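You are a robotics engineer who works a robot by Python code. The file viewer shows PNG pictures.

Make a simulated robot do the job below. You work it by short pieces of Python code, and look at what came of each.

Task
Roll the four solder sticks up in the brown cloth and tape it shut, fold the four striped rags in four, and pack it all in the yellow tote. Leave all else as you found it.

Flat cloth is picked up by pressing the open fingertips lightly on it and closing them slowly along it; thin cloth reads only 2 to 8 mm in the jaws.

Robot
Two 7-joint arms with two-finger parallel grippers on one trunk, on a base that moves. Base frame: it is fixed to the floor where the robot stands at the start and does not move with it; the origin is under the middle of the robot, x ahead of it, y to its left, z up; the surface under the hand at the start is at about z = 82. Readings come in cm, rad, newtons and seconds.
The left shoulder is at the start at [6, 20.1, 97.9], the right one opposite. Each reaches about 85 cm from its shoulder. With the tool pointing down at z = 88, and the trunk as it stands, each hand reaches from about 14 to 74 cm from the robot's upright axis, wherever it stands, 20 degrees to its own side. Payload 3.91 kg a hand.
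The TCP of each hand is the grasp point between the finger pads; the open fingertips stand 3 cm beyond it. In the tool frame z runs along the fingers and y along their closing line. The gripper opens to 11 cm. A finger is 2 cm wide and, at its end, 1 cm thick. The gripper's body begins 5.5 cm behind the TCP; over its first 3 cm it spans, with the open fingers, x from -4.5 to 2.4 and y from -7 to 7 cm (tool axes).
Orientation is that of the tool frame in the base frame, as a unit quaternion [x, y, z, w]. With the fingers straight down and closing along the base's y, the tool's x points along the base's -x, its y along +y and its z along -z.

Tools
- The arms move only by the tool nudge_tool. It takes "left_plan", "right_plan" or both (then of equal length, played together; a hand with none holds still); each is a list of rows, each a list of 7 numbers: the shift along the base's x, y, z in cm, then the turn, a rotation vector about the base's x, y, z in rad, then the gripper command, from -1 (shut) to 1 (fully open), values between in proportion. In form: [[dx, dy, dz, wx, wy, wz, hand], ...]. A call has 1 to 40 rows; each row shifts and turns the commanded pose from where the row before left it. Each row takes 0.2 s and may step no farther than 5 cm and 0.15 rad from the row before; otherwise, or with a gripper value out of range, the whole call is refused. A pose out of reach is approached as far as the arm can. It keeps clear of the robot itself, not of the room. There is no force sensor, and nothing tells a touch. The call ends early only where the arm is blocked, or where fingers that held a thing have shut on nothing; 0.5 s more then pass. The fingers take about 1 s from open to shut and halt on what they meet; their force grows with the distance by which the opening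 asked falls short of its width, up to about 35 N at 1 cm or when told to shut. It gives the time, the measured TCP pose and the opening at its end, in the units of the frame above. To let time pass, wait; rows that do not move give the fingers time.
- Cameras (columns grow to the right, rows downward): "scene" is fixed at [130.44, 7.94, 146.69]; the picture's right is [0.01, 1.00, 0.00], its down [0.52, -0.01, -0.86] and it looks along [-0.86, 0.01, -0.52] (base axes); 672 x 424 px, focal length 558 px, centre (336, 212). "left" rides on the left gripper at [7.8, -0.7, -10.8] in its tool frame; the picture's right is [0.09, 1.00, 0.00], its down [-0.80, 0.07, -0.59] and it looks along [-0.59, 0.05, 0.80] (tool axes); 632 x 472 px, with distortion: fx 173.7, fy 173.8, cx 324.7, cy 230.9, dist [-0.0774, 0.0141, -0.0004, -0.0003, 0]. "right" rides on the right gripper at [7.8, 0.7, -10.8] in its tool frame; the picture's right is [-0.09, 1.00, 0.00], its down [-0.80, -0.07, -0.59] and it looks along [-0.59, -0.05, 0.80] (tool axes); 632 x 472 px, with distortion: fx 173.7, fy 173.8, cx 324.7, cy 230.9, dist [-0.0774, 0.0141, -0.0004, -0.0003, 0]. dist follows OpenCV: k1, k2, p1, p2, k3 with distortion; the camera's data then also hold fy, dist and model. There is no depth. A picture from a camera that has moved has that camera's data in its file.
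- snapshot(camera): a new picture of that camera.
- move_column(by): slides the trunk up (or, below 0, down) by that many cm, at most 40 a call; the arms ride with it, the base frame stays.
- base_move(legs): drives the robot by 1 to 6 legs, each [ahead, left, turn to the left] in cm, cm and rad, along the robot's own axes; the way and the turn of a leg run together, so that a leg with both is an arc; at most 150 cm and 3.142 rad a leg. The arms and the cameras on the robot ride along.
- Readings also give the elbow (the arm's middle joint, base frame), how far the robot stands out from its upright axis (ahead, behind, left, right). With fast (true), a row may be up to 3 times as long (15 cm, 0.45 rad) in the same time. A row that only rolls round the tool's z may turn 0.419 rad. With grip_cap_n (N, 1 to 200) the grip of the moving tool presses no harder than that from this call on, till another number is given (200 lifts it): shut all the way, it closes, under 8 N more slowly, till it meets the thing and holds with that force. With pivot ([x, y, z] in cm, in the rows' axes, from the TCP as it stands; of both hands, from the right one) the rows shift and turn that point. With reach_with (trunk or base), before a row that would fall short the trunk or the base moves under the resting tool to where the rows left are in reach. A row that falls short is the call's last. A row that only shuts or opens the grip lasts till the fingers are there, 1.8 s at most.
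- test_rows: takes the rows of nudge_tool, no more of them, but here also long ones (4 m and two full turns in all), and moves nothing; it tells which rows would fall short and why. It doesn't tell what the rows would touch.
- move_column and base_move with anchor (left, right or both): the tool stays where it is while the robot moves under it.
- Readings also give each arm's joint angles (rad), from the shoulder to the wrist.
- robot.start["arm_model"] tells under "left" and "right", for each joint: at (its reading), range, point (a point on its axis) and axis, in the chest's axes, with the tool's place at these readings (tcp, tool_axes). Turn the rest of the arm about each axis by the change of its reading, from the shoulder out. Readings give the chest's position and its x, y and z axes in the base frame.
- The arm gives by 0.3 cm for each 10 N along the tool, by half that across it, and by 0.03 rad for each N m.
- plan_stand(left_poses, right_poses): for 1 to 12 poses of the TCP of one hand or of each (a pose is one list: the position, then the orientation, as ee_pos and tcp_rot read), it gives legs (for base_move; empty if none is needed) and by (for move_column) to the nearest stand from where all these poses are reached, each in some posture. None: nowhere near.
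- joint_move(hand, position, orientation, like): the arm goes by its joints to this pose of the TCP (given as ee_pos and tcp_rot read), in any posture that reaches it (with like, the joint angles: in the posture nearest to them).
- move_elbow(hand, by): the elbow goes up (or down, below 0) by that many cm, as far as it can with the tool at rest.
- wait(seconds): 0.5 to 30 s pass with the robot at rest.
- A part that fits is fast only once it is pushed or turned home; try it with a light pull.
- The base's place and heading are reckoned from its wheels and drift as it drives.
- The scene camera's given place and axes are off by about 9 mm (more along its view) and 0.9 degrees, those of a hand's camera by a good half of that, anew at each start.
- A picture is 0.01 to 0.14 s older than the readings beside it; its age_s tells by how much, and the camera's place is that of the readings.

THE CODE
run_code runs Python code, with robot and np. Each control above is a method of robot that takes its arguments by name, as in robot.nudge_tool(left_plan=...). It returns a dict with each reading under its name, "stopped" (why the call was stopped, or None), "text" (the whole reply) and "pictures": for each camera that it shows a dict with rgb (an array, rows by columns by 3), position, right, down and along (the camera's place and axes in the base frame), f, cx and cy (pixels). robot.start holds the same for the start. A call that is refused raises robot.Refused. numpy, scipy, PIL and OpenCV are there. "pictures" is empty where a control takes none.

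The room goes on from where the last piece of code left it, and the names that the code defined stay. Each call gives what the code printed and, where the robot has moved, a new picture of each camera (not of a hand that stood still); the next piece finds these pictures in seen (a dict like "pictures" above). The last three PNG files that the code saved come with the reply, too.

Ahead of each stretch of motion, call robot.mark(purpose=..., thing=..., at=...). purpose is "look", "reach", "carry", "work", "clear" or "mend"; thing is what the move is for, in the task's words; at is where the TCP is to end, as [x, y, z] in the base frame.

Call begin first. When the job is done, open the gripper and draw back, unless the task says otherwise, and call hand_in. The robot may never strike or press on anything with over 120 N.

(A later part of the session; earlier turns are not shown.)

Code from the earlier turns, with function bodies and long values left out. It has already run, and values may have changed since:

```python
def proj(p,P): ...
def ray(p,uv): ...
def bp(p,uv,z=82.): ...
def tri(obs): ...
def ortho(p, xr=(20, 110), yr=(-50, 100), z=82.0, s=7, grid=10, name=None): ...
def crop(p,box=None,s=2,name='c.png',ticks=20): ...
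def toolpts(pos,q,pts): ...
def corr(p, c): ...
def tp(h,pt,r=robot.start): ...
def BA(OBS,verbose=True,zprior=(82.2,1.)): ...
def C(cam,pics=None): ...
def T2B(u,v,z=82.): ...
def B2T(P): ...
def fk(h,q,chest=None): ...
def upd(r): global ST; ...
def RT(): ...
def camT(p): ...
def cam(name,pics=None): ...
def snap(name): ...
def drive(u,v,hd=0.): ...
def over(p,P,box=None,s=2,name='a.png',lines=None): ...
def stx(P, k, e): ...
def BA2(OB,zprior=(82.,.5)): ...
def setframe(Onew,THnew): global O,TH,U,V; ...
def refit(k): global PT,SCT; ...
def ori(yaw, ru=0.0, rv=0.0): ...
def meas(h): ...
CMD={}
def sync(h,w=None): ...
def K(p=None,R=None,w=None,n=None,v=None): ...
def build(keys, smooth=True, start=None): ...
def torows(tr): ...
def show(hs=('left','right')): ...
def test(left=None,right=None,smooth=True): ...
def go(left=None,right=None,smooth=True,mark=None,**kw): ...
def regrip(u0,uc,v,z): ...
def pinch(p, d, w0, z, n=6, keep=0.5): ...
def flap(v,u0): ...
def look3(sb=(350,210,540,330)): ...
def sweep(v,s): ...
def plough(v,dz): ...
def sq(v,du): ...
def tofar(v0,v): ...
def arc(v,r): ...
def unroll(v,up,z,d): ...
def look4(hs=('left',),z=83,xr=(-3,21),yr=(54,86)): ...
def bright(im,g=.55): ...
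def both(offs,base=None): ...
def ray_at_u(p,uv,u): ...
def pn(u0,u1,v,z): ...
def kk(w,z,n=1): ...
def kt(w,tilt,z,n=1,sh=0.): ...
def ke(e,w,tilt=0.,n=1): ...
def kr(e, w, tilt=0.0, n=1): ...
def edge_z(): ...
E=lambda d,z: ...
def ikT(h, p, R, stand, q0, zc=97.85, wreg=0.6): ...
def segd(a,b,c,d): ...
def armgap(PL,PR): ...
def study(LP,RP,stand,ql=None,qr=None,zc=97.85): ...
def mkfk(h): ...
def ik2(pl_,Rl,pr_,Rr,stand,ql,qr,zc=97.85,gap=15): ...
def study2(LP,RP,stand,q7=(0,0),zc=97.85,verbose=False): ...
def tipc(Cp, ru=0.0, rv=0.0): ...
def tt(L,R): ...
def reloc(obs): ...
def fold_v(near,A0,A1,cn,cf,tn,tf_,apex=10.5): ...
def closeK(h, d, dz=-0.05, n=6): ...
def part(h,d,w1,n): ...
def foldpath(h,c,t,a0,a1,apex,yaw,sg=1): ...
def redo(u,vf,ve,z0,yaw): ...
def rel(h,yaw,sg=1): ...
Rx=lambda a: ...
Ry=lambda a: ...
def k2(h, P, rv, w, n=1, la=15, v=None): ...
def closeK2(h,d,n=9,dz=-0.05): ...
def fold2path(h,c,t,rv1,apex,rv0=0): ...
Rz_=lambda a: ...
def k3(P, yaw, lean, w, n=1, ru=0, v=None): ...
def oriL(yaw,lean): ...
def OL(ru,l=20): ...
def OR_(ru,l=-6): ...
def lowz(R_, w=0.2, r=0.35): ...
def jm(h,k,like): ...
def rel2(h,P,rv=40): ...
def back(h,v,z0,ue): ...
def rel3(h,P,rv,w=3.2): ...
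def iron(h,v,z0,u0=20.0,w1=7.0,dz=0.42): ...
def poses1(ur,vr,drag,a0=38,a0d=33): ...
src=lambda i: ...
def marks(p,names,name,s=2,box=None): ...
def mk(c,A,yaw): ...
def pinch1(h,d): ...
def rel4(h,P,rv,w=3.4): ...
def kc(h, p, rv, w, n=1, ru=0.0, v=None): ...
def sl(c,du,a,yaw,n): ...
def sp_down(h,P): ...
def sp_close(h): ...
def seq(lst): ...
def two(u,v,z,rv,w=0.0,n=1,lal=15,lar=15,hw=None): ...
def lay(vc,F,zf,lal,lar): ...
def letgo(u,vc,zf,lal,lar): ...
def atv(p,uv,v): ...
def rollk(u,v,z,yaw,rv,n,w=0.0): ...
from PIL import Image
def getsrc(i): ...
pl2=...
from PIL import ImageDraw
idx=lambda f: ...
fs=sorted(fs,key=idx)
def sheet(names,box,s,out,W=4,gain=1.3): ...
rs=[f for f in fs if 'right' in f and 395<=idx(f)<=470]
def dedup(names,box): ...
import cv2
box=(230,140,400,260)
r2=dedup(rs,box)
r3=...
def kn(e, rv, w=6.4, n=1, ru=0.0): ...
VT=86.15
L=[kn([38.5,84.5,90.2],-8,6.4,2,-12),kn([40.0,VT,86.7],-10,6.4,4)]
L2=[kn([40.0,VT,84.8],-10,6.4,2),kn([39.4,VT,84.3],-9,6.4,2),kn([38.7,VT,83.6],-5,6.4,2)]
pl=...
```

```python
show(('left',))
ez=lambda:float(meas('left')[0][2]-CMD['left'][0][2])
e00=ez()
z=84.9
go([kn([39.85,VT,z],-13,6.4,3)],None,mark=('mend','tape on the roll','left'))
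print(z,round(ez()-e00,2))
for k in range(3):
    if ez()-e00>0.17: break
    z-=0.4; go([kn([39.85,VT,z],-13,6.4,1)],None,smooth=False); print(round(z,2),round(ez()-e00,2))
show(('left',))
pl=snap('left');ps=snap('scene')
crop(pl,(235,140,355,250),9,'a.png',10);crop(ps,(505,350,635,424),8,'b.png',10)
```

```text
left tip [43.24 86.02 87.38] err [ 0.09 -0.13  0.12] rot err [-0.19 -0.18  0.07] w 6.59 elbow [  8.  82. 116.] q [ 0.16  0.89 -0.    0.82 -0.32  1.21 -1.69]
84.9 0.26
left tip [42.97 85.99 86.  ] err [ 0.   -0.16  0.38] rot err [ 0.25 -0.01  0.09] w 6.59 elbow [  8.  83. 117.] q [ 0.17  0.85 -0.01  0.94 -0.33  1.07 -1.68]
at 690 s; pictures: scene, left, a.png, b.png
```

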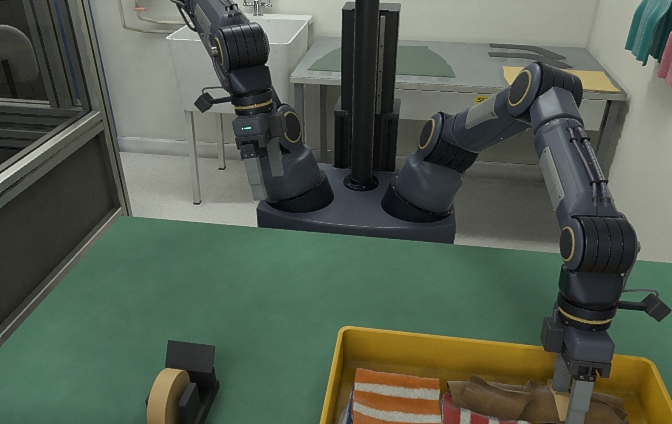

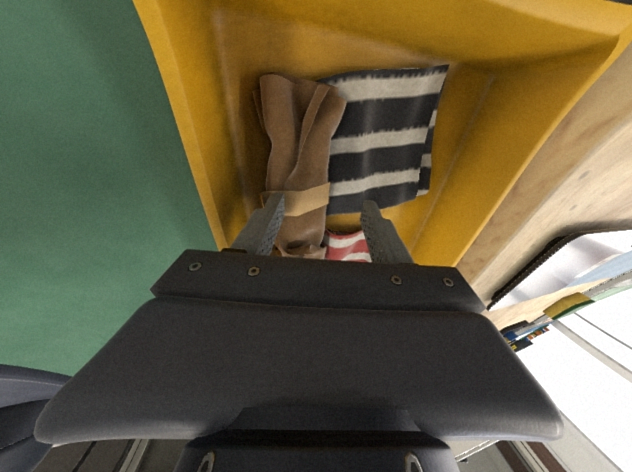

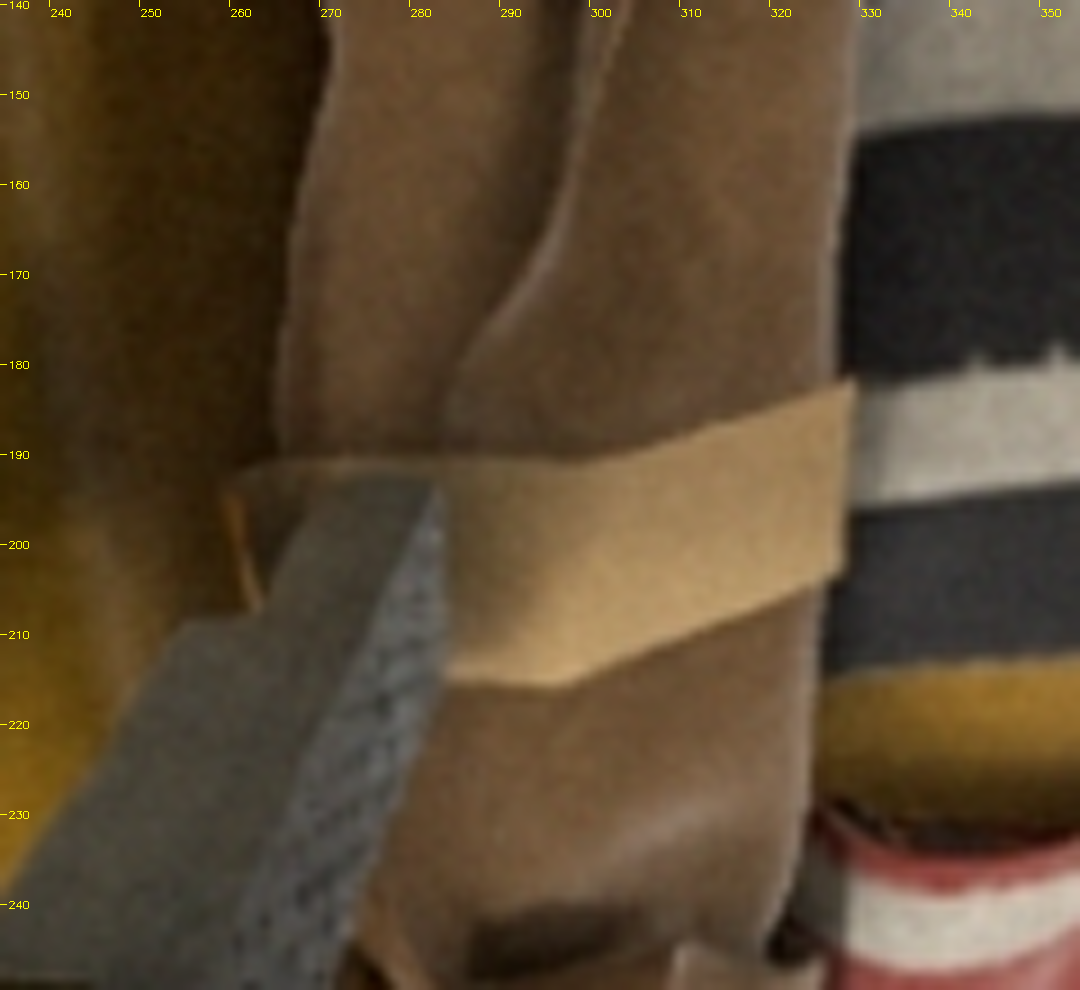

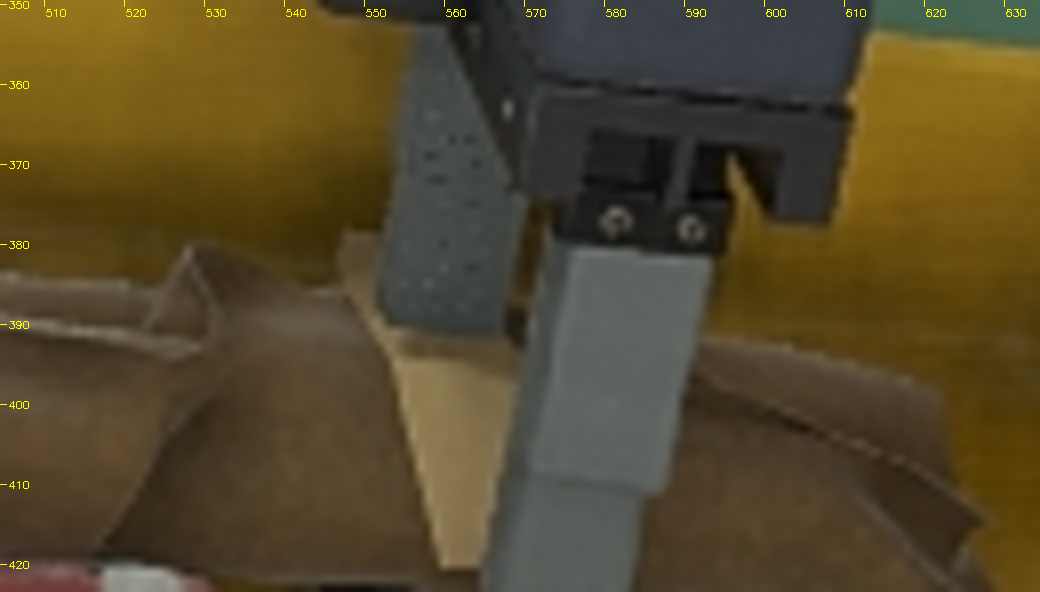

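```python
def tamp(eu,rv,zup,z,lim=0.17,steps=4,zmin=83.0):
    go([kn([eu+0.3,VT,zup],rv,6.4,2),kn([eu,VT,zup-0.1],rv,6.4,1),kn([eu,VT,z],rv,6.4,2)],None,smooth=False,mark=('mend','tape on the roll','left'))
    print(eu,z,round(ez()-e00,2))
    for k in range(steps):
        if ez()-e00>lim or z<=zmin: break
        z-=0.4; go([kn([eu,VT,z],rv,6.4,1)],None,smooth=False); print(eu,round(z,2),round(ez()-e00,2))
    return z
z=tamp(39.25,-11,85.4,84.45)
show(('left',))
pl=snap('left');ps=snap('scene')
crop(pl,(235,140,355,250),9,'a.png',10);crop(ps,(505,350,635,424),8,'b.png',10)
```

```text
39.25 84.45 -0.04
39.25 84.05 -0.01
39.25 83.65 -0.03
39.25 83.25 -0.0
39.25 82.85 0.07
left tip [42.46 86.03 83.65] err [ 0.07 -0.12  0.19] rot err [ 0.12 -0.21  0.09] w 6.59 elbow [  8.  83. 116.] q [ 0.19  0.88 -0.01  0.96 -0.33  1.06 -1.68]
at 693 s; pictures: scene, left, a.png, b.png
```

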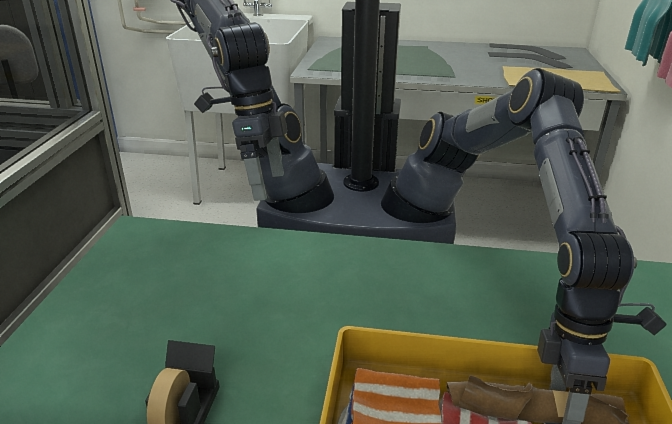

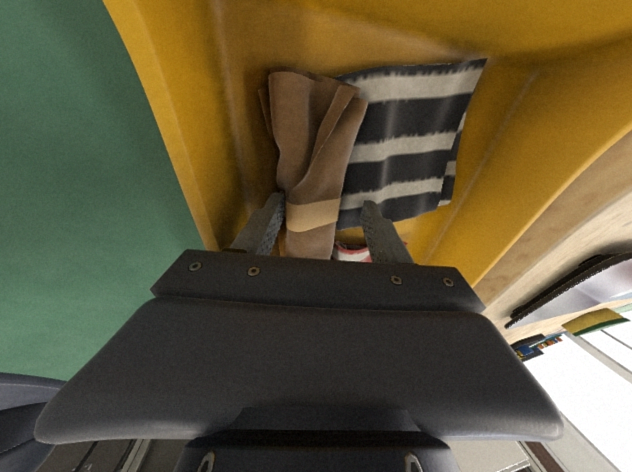

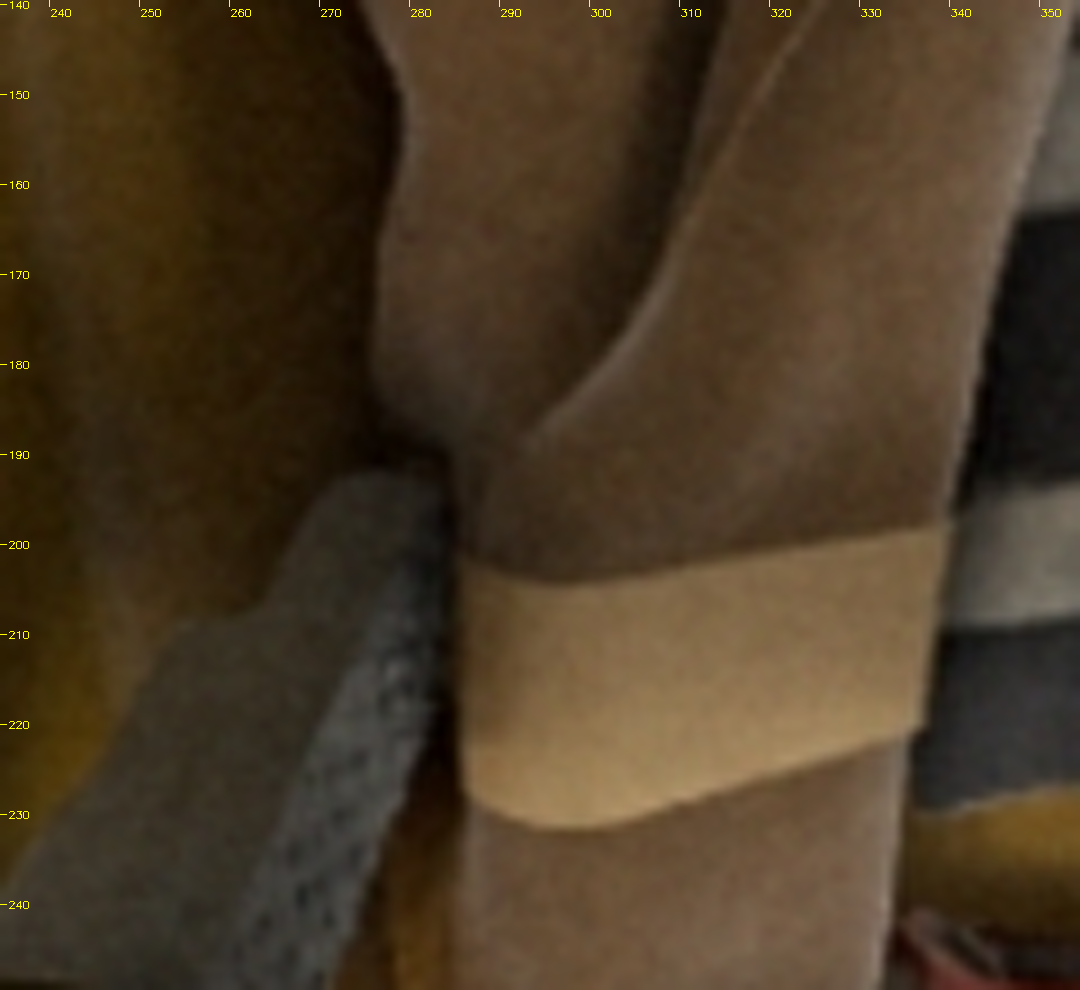

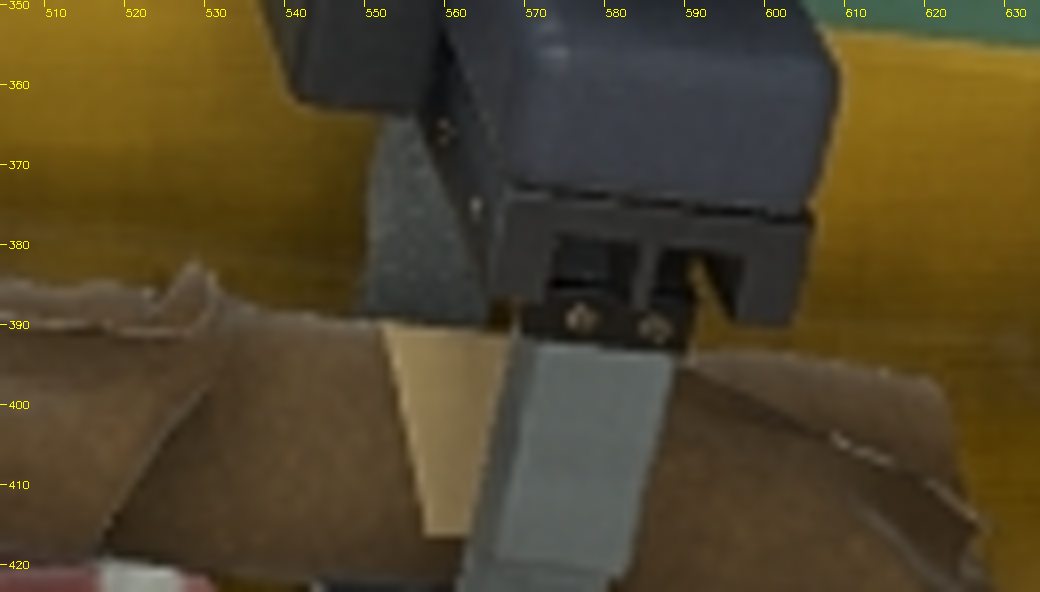

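```python
L=[kn([39.3,VT,83.0],-9,4.9,4),kn([39.4,VT,83.1],-8,4.2,3),kn([39.55,VT,83.1],-8,3.55,3),K(n=3)]
if test(L,None,False):
    go(L,None,smooth=False,mark=('mend','tape on the roll','left'));show(('left',))
    pl=snap('left');ps=snap('scene')
    crop(pl,(255,140,375,255),9,'a.png',10);crop(ps,(505,350,635,424),8,'b.png',10)
```

```text
13 rows: every row is in reach
left tip [41.3  86.02 83.58] err [-0.01 -0.13  0.23] rot err [ 0.07  0.04 -0.06] w 4.07 elbow [  8.  83. 116.] q [ 0.18  0.88 -0.01  0.95 -0.34  1.12 -1.68]
at 698 s; pictures: scene, left, a.png, b.png
```

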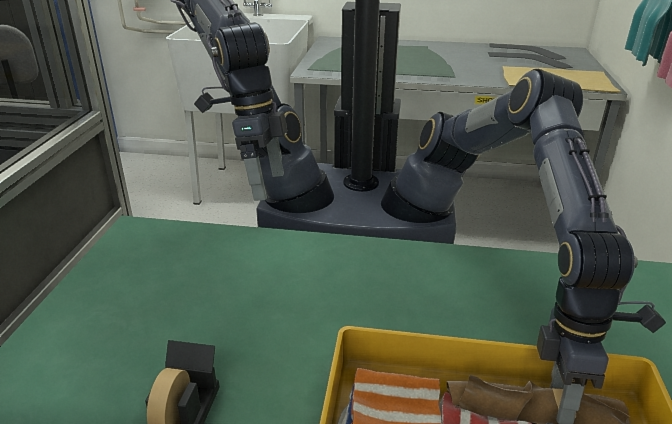

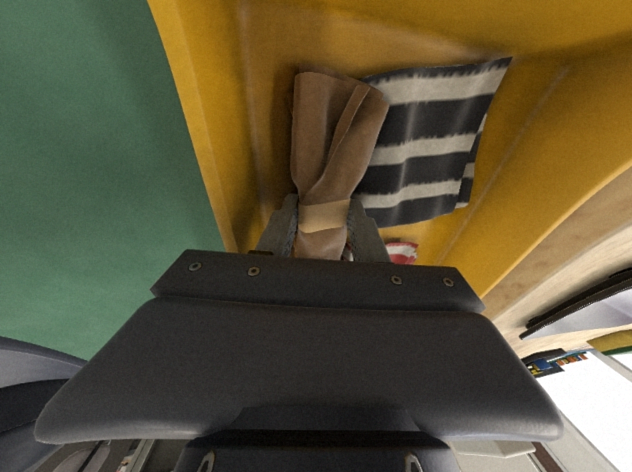

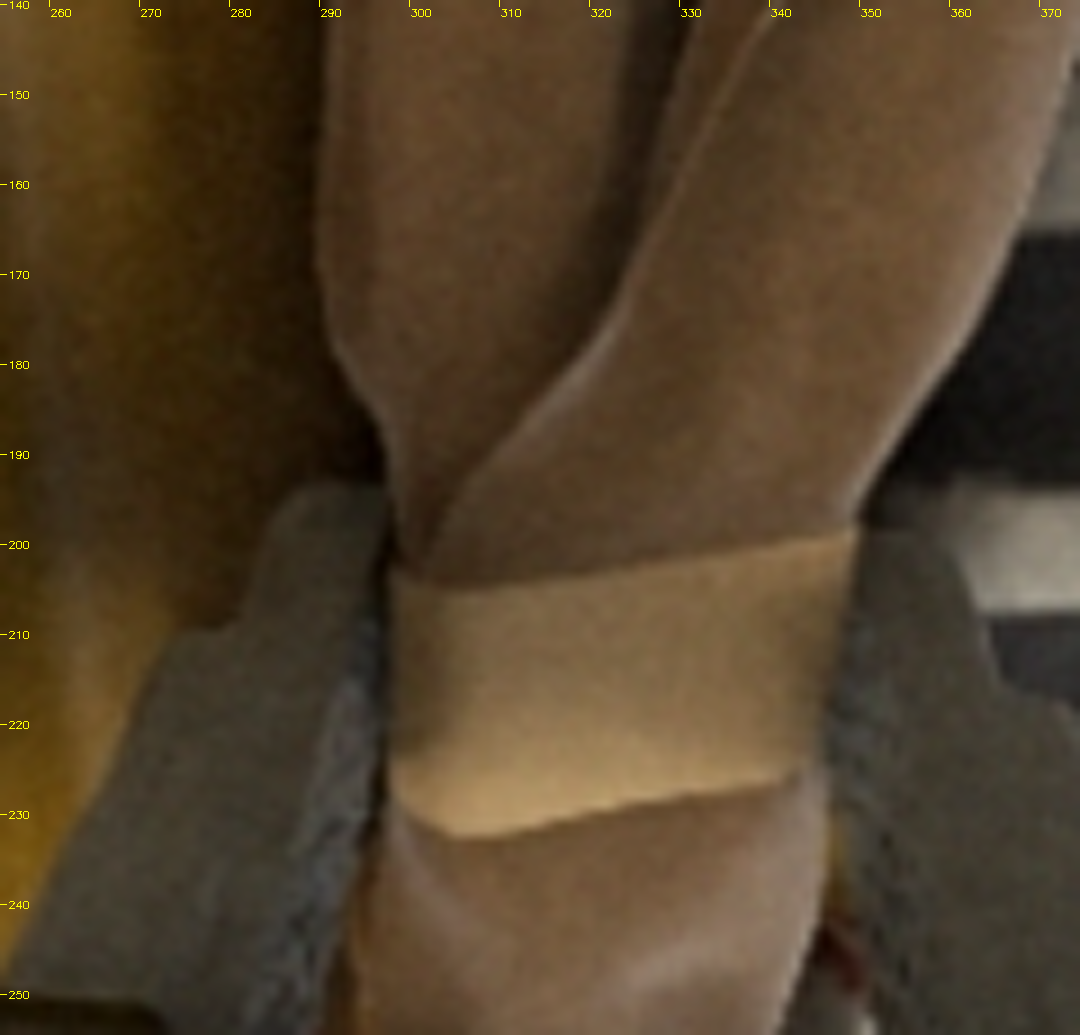

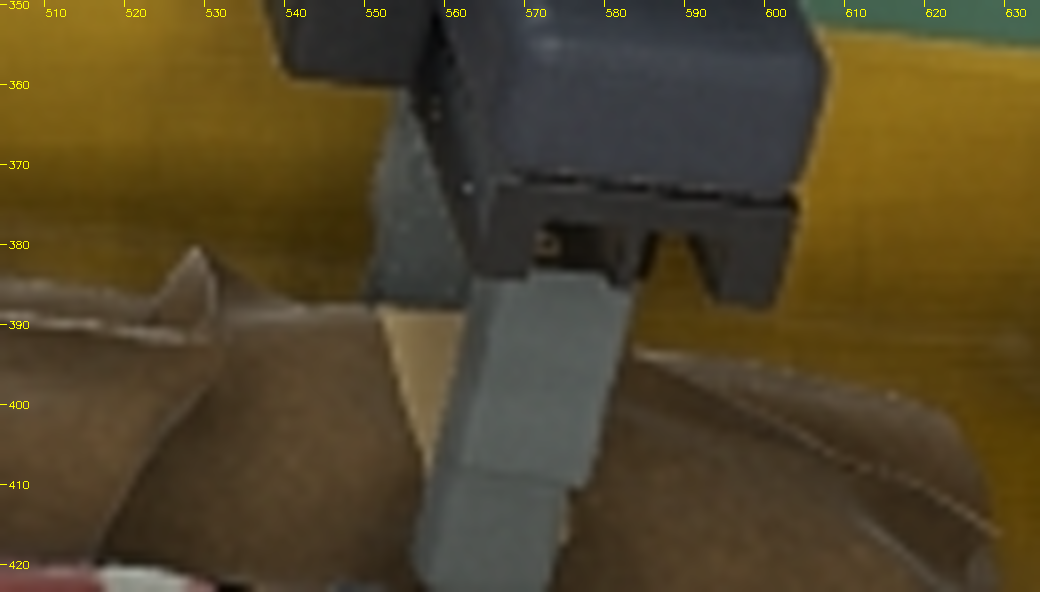

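```python
L=[kn([39.2,VT,83.15],-8,4.4,2),kn([38.35,VT,83.4],-5,6.4,4),K(n=2)]
if test(L,None,False):
    go(L,None,smooth=False,mark=('clear','tape on the roll','left'));show(('left',))
    acc=[snap('left') for _ in range(4)];pl=acc[0]
    q=dict(pl);q['rgb']=np.clip(np.mean([a['rgb'].astype(float) for a in acc],0)*1.6,0,255).astype(np.uint8)
    ps=snap('scene')
    crop(q,(255,140,385,255),9,'a.png',10);crop(ps,(505,350,635,424),8,'b.png',10)
```

```text
8 rows: every row is in reach
left tip [41.6  86.04 83.76] err [ 0.06 -0.11  0.08] rot err [-0.02 -0.45 -0.06] w 6.43 elbow [  9.  83. 115.] q [ 0.18  0.93 -0.02  0.85 -0.33  1.22 -1.69]
at 703 s; pictures: scene, left, a.png, b.png
```

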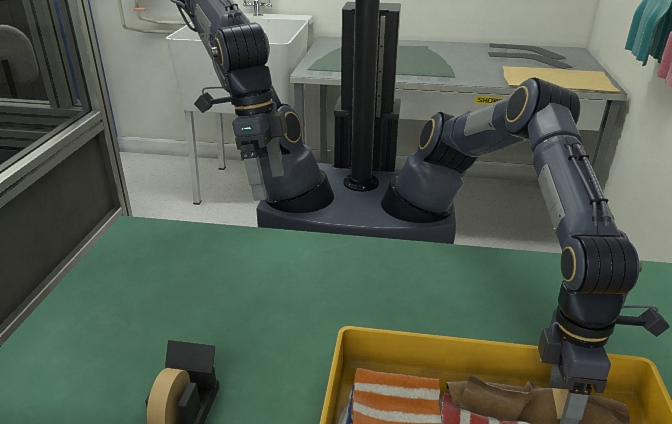

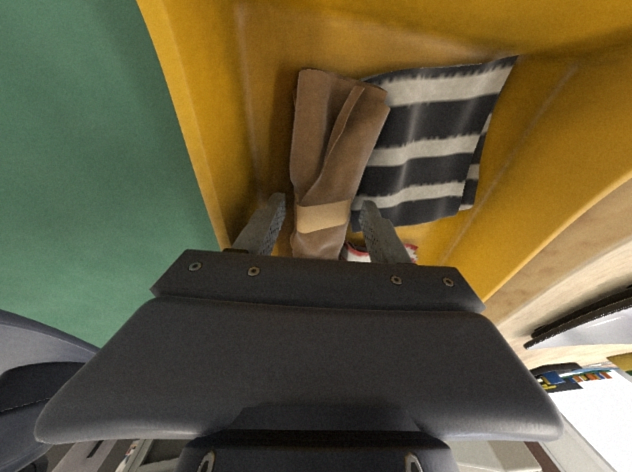

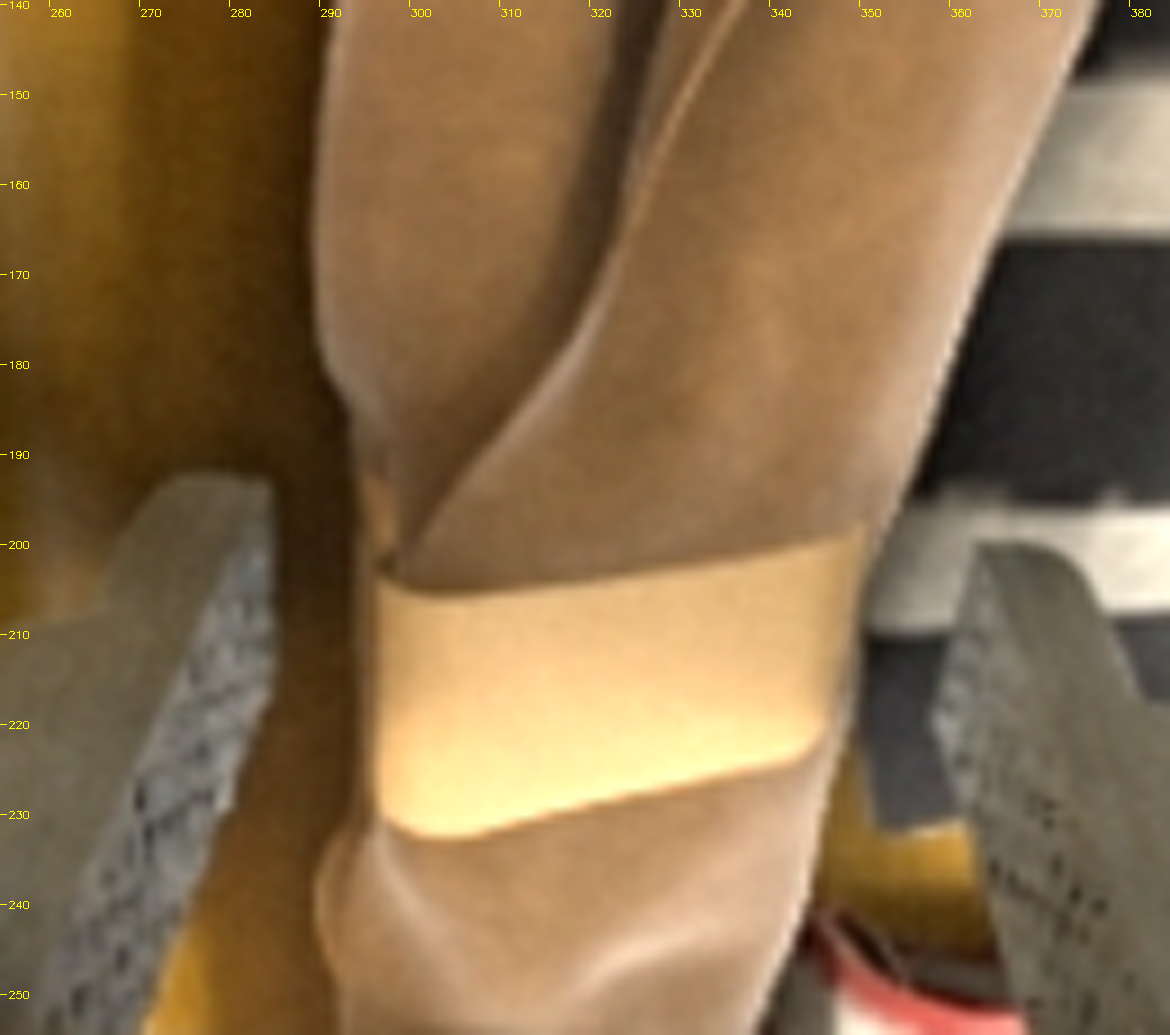

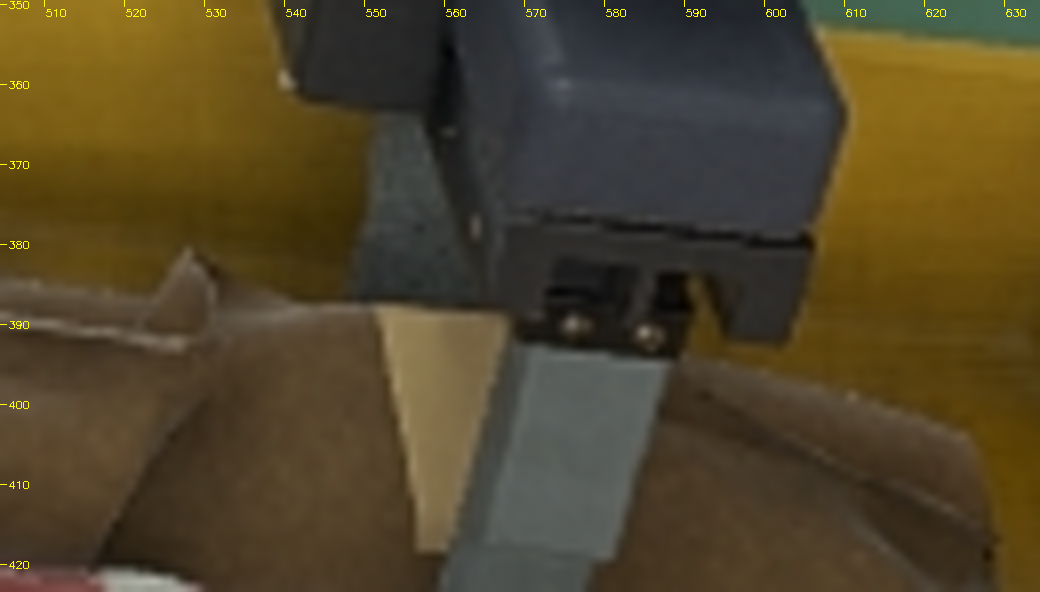

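```python
L=[kn([38.3,VT,86.5],-6,6.4,3),kn([37.8,85.5,90.5],-9,6.6,2),k2('left',[36.0,80.5,92.5],-7,7.5,4,22)]
if test(L,None):
    go(L,None,mark=('clear','the taped roll','left'));show(('left',))
    acc=[snap('left') for _ in range(6)];pl=acc[0]
    q=dict(pl);q['rgb']=np.clip(np.mean([a['rgb'].astype(float) for a in acc],0)*1.4,0,255).astype(np.uint8)
    c=np.ravel(proj(pl,np.array([40.5,86,85.])));cx,cy=int(c[0]),int(c[1]);print(c)
    crop(q,(cx-45,max(cy-45,0),cx+55,cy+45),11,'a.png',10)
    crop(q,(270,0,520,240),5,'b.png',20)
    ps=snap('scene');crop(ps,(420,345,672,424),5,'c.png',20)
```

```text
9 rows: every row is in reach
left tip [36.03 79.48 92.94] err [ 0.07 -0.09  0.07] rot err [-0.12 -0.15  0.18] w 7.61 elbow [  3.  86. 121.] q [ 0.29  0.66  0.17  1.07 -0.05  1.3  -1.77]
[372.39  88.31]
at 706 s; pictures: scene, left, a.png, b.png, c.png
```

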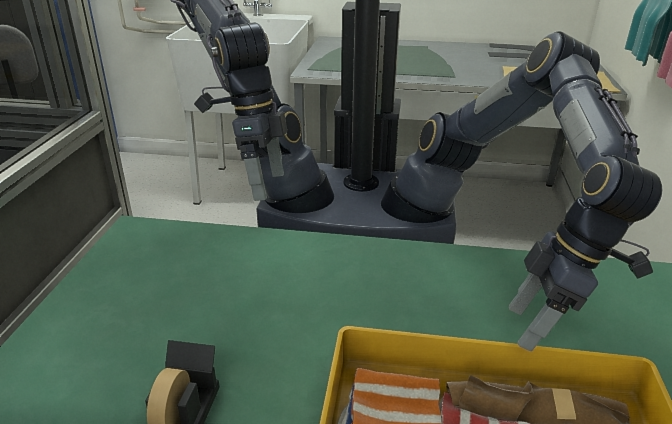

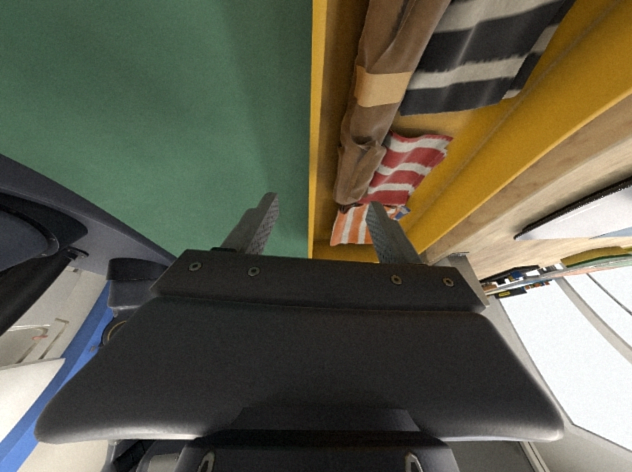

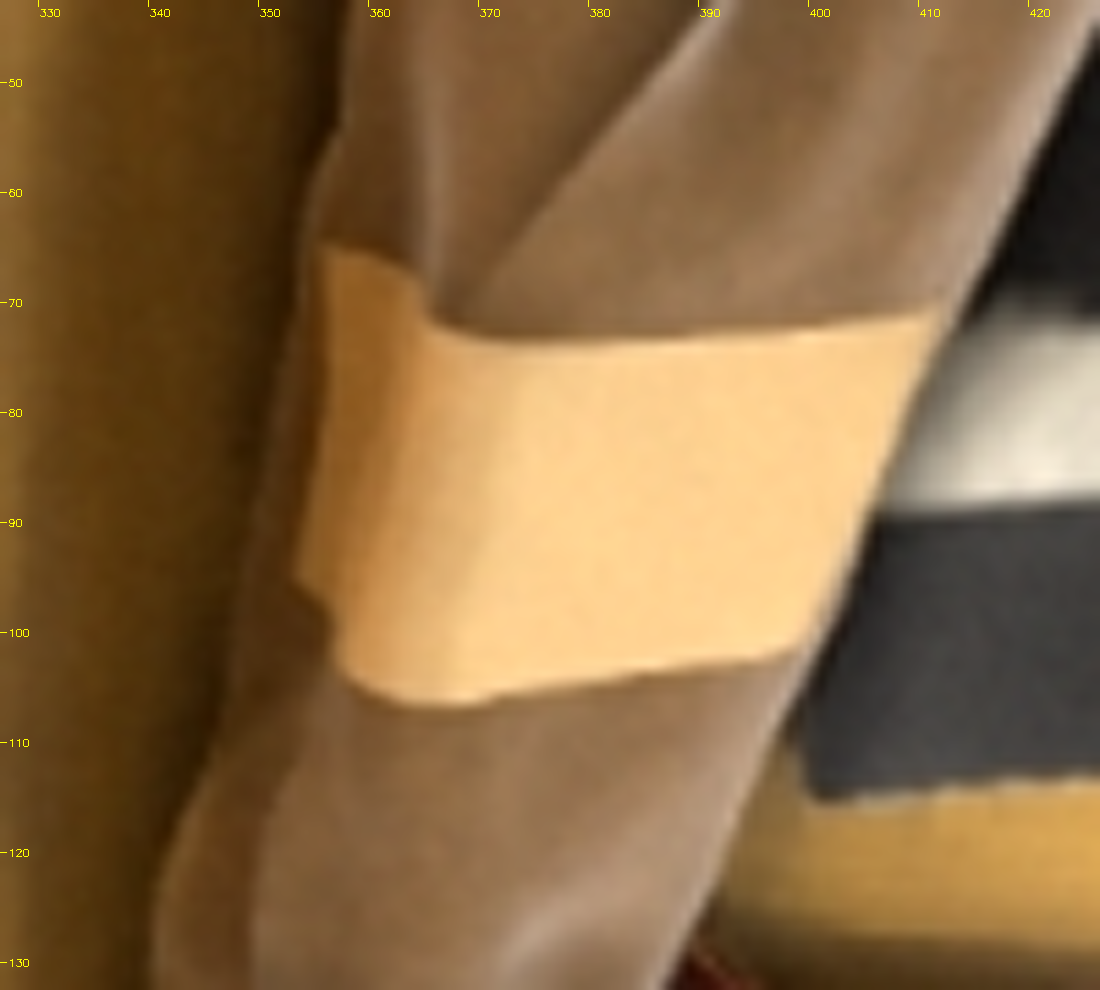

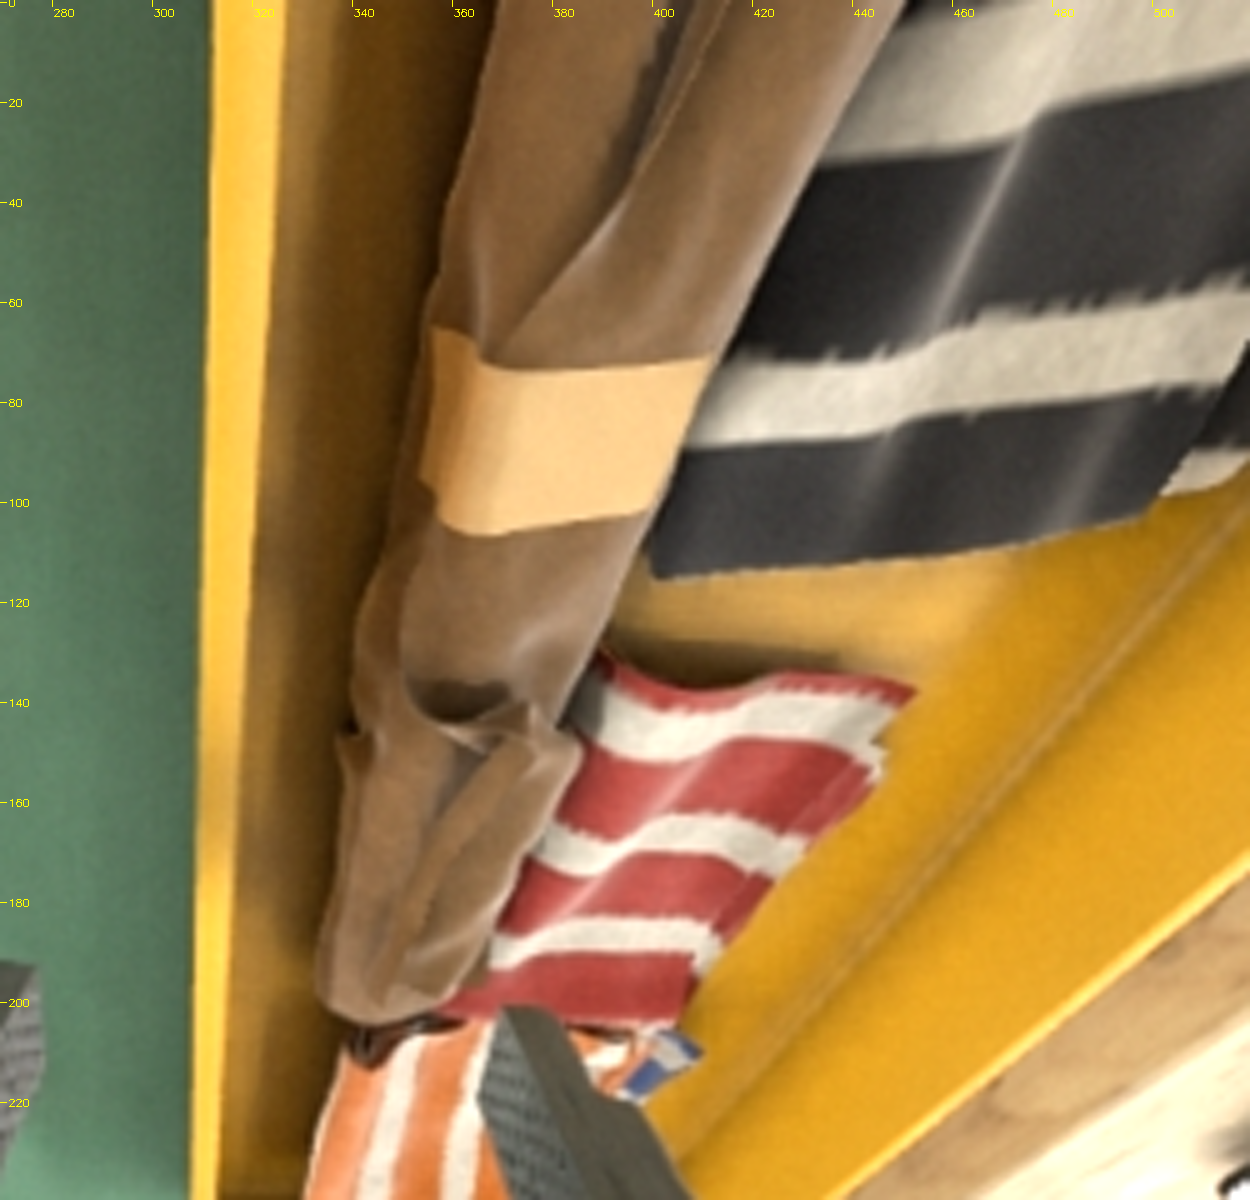

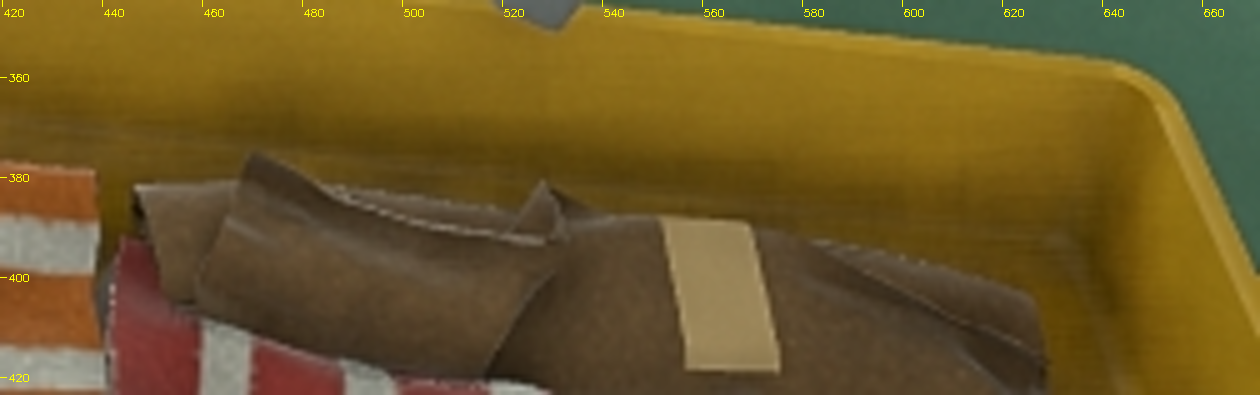

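```python
L=[k2('left',[28,76,97],-7,9.5,3,17),k2('left',[15,68,101],-8,11,5,10)]
if test(L,None):
    go(L,None,mark=('clear','the yellow tote','left'))
    upd(robot.wait(seconds=2));show()
    ps=snap('scene');pl=snap('left');pr=snap('right')
    a=np.array(Image.open('pics/000_scene.png').convert('RGB'))
    Image.fromarray(np.vstack([a,ps['rgb']])).resize((1008,1272),Image.LANCZOS).save('a.png')
    crop(ps,(320,315,672,424),4,'b.png',20)
    Image.fromarray(np.hstack([pl['rgb'],pr['rgb']])).save('c.png')
```

```text
10 rows: every row is in reach
left tip [ 15.04  66.86 101.31] err [ 0.06 -0.15  0.13] rot err [-0.1  -0.15 -0.21] w 11.0 elbow [-17.  82. 130.] q [-0.04  0.01  0.27  1.85 -0.22  1.21 -1.24]
right tip [ 15.9   38.78 101.23] err [-0.07 -0.2   0.06] rot err [ 0.02  0.23 -0.21] w 11.0 elbow [-13.  18. 129.] q [ 0.31  0.11  0.77  1.82 -0.31  1.21 -1.03]
at 710 s; pictures: scene, left, a.png, b.png, c.png
```

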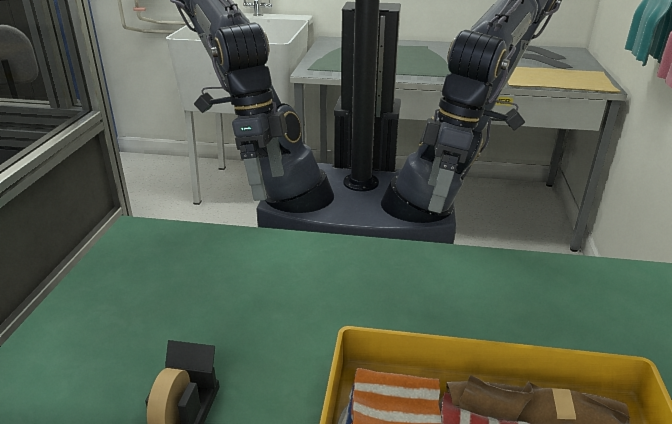

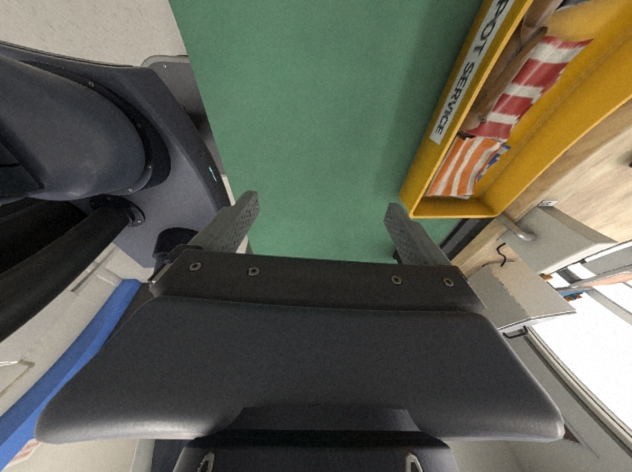

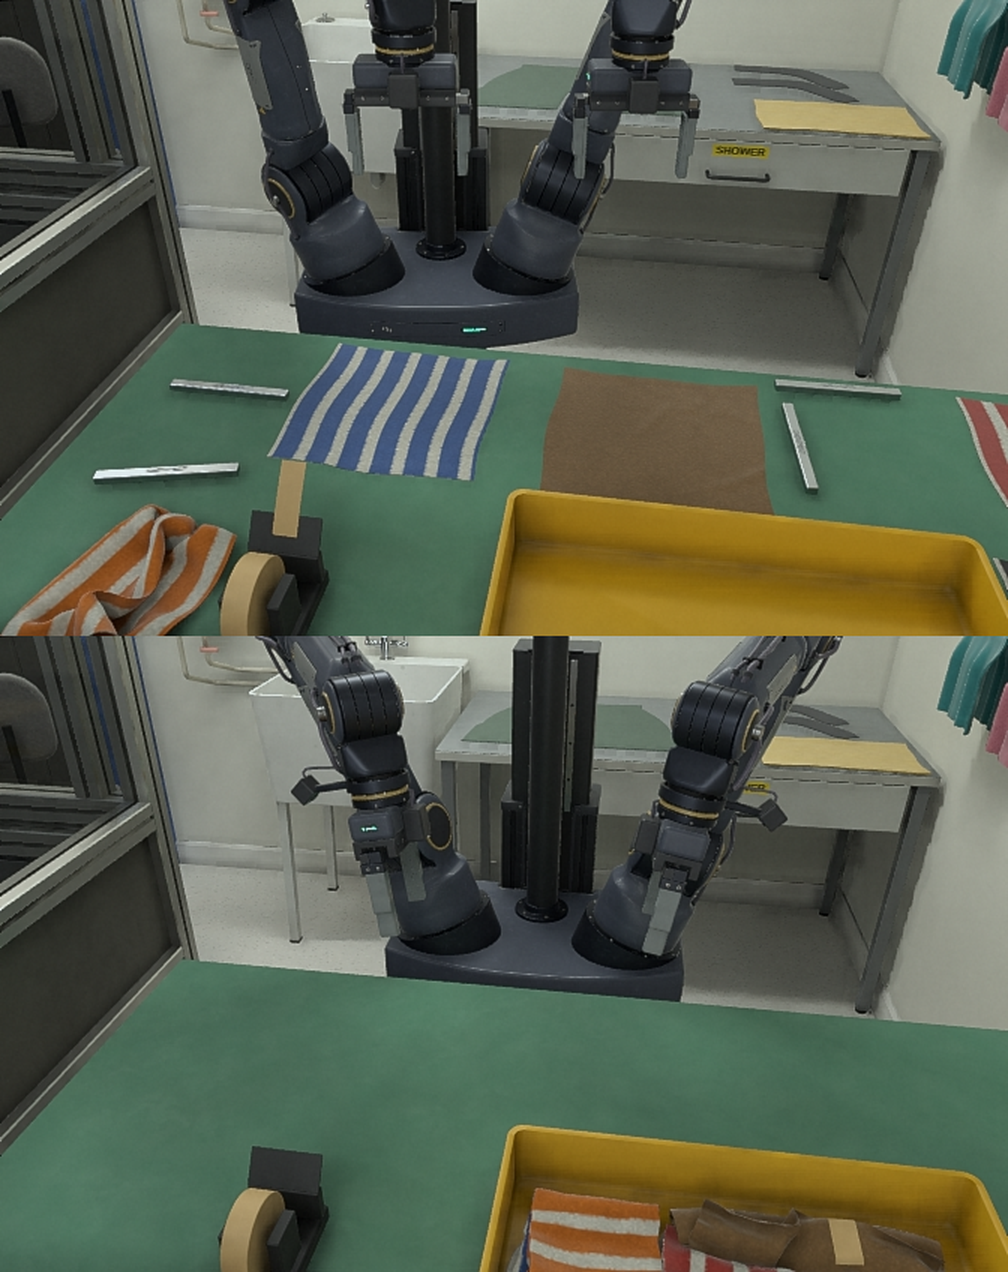

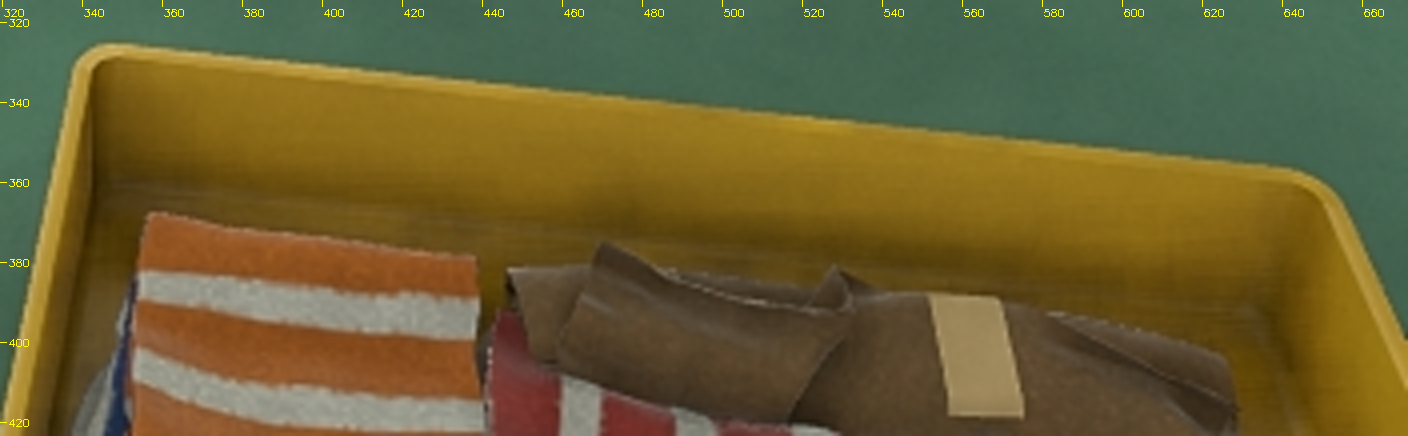

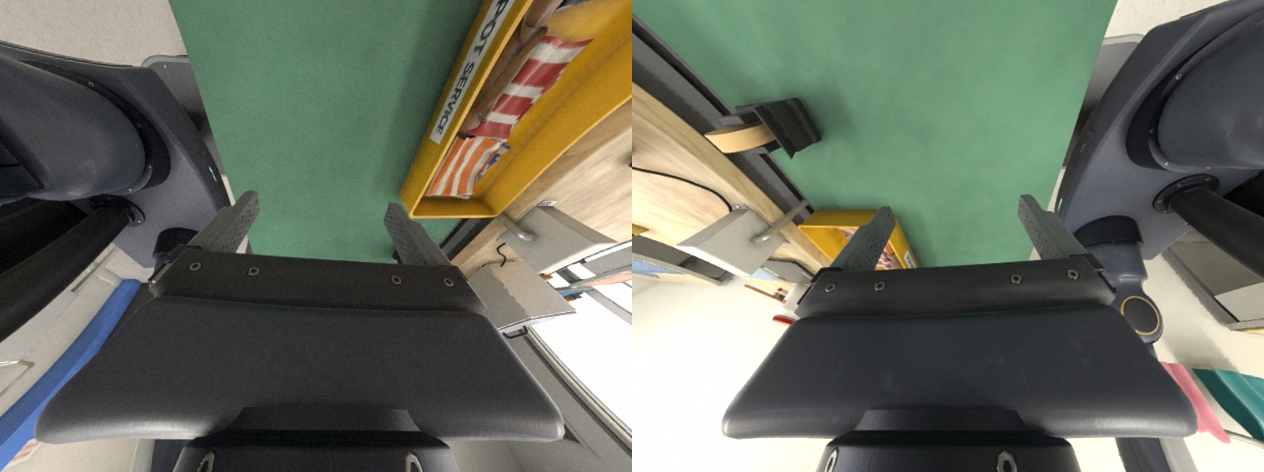

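Request:
hand_in()

```text
Handed in.
```

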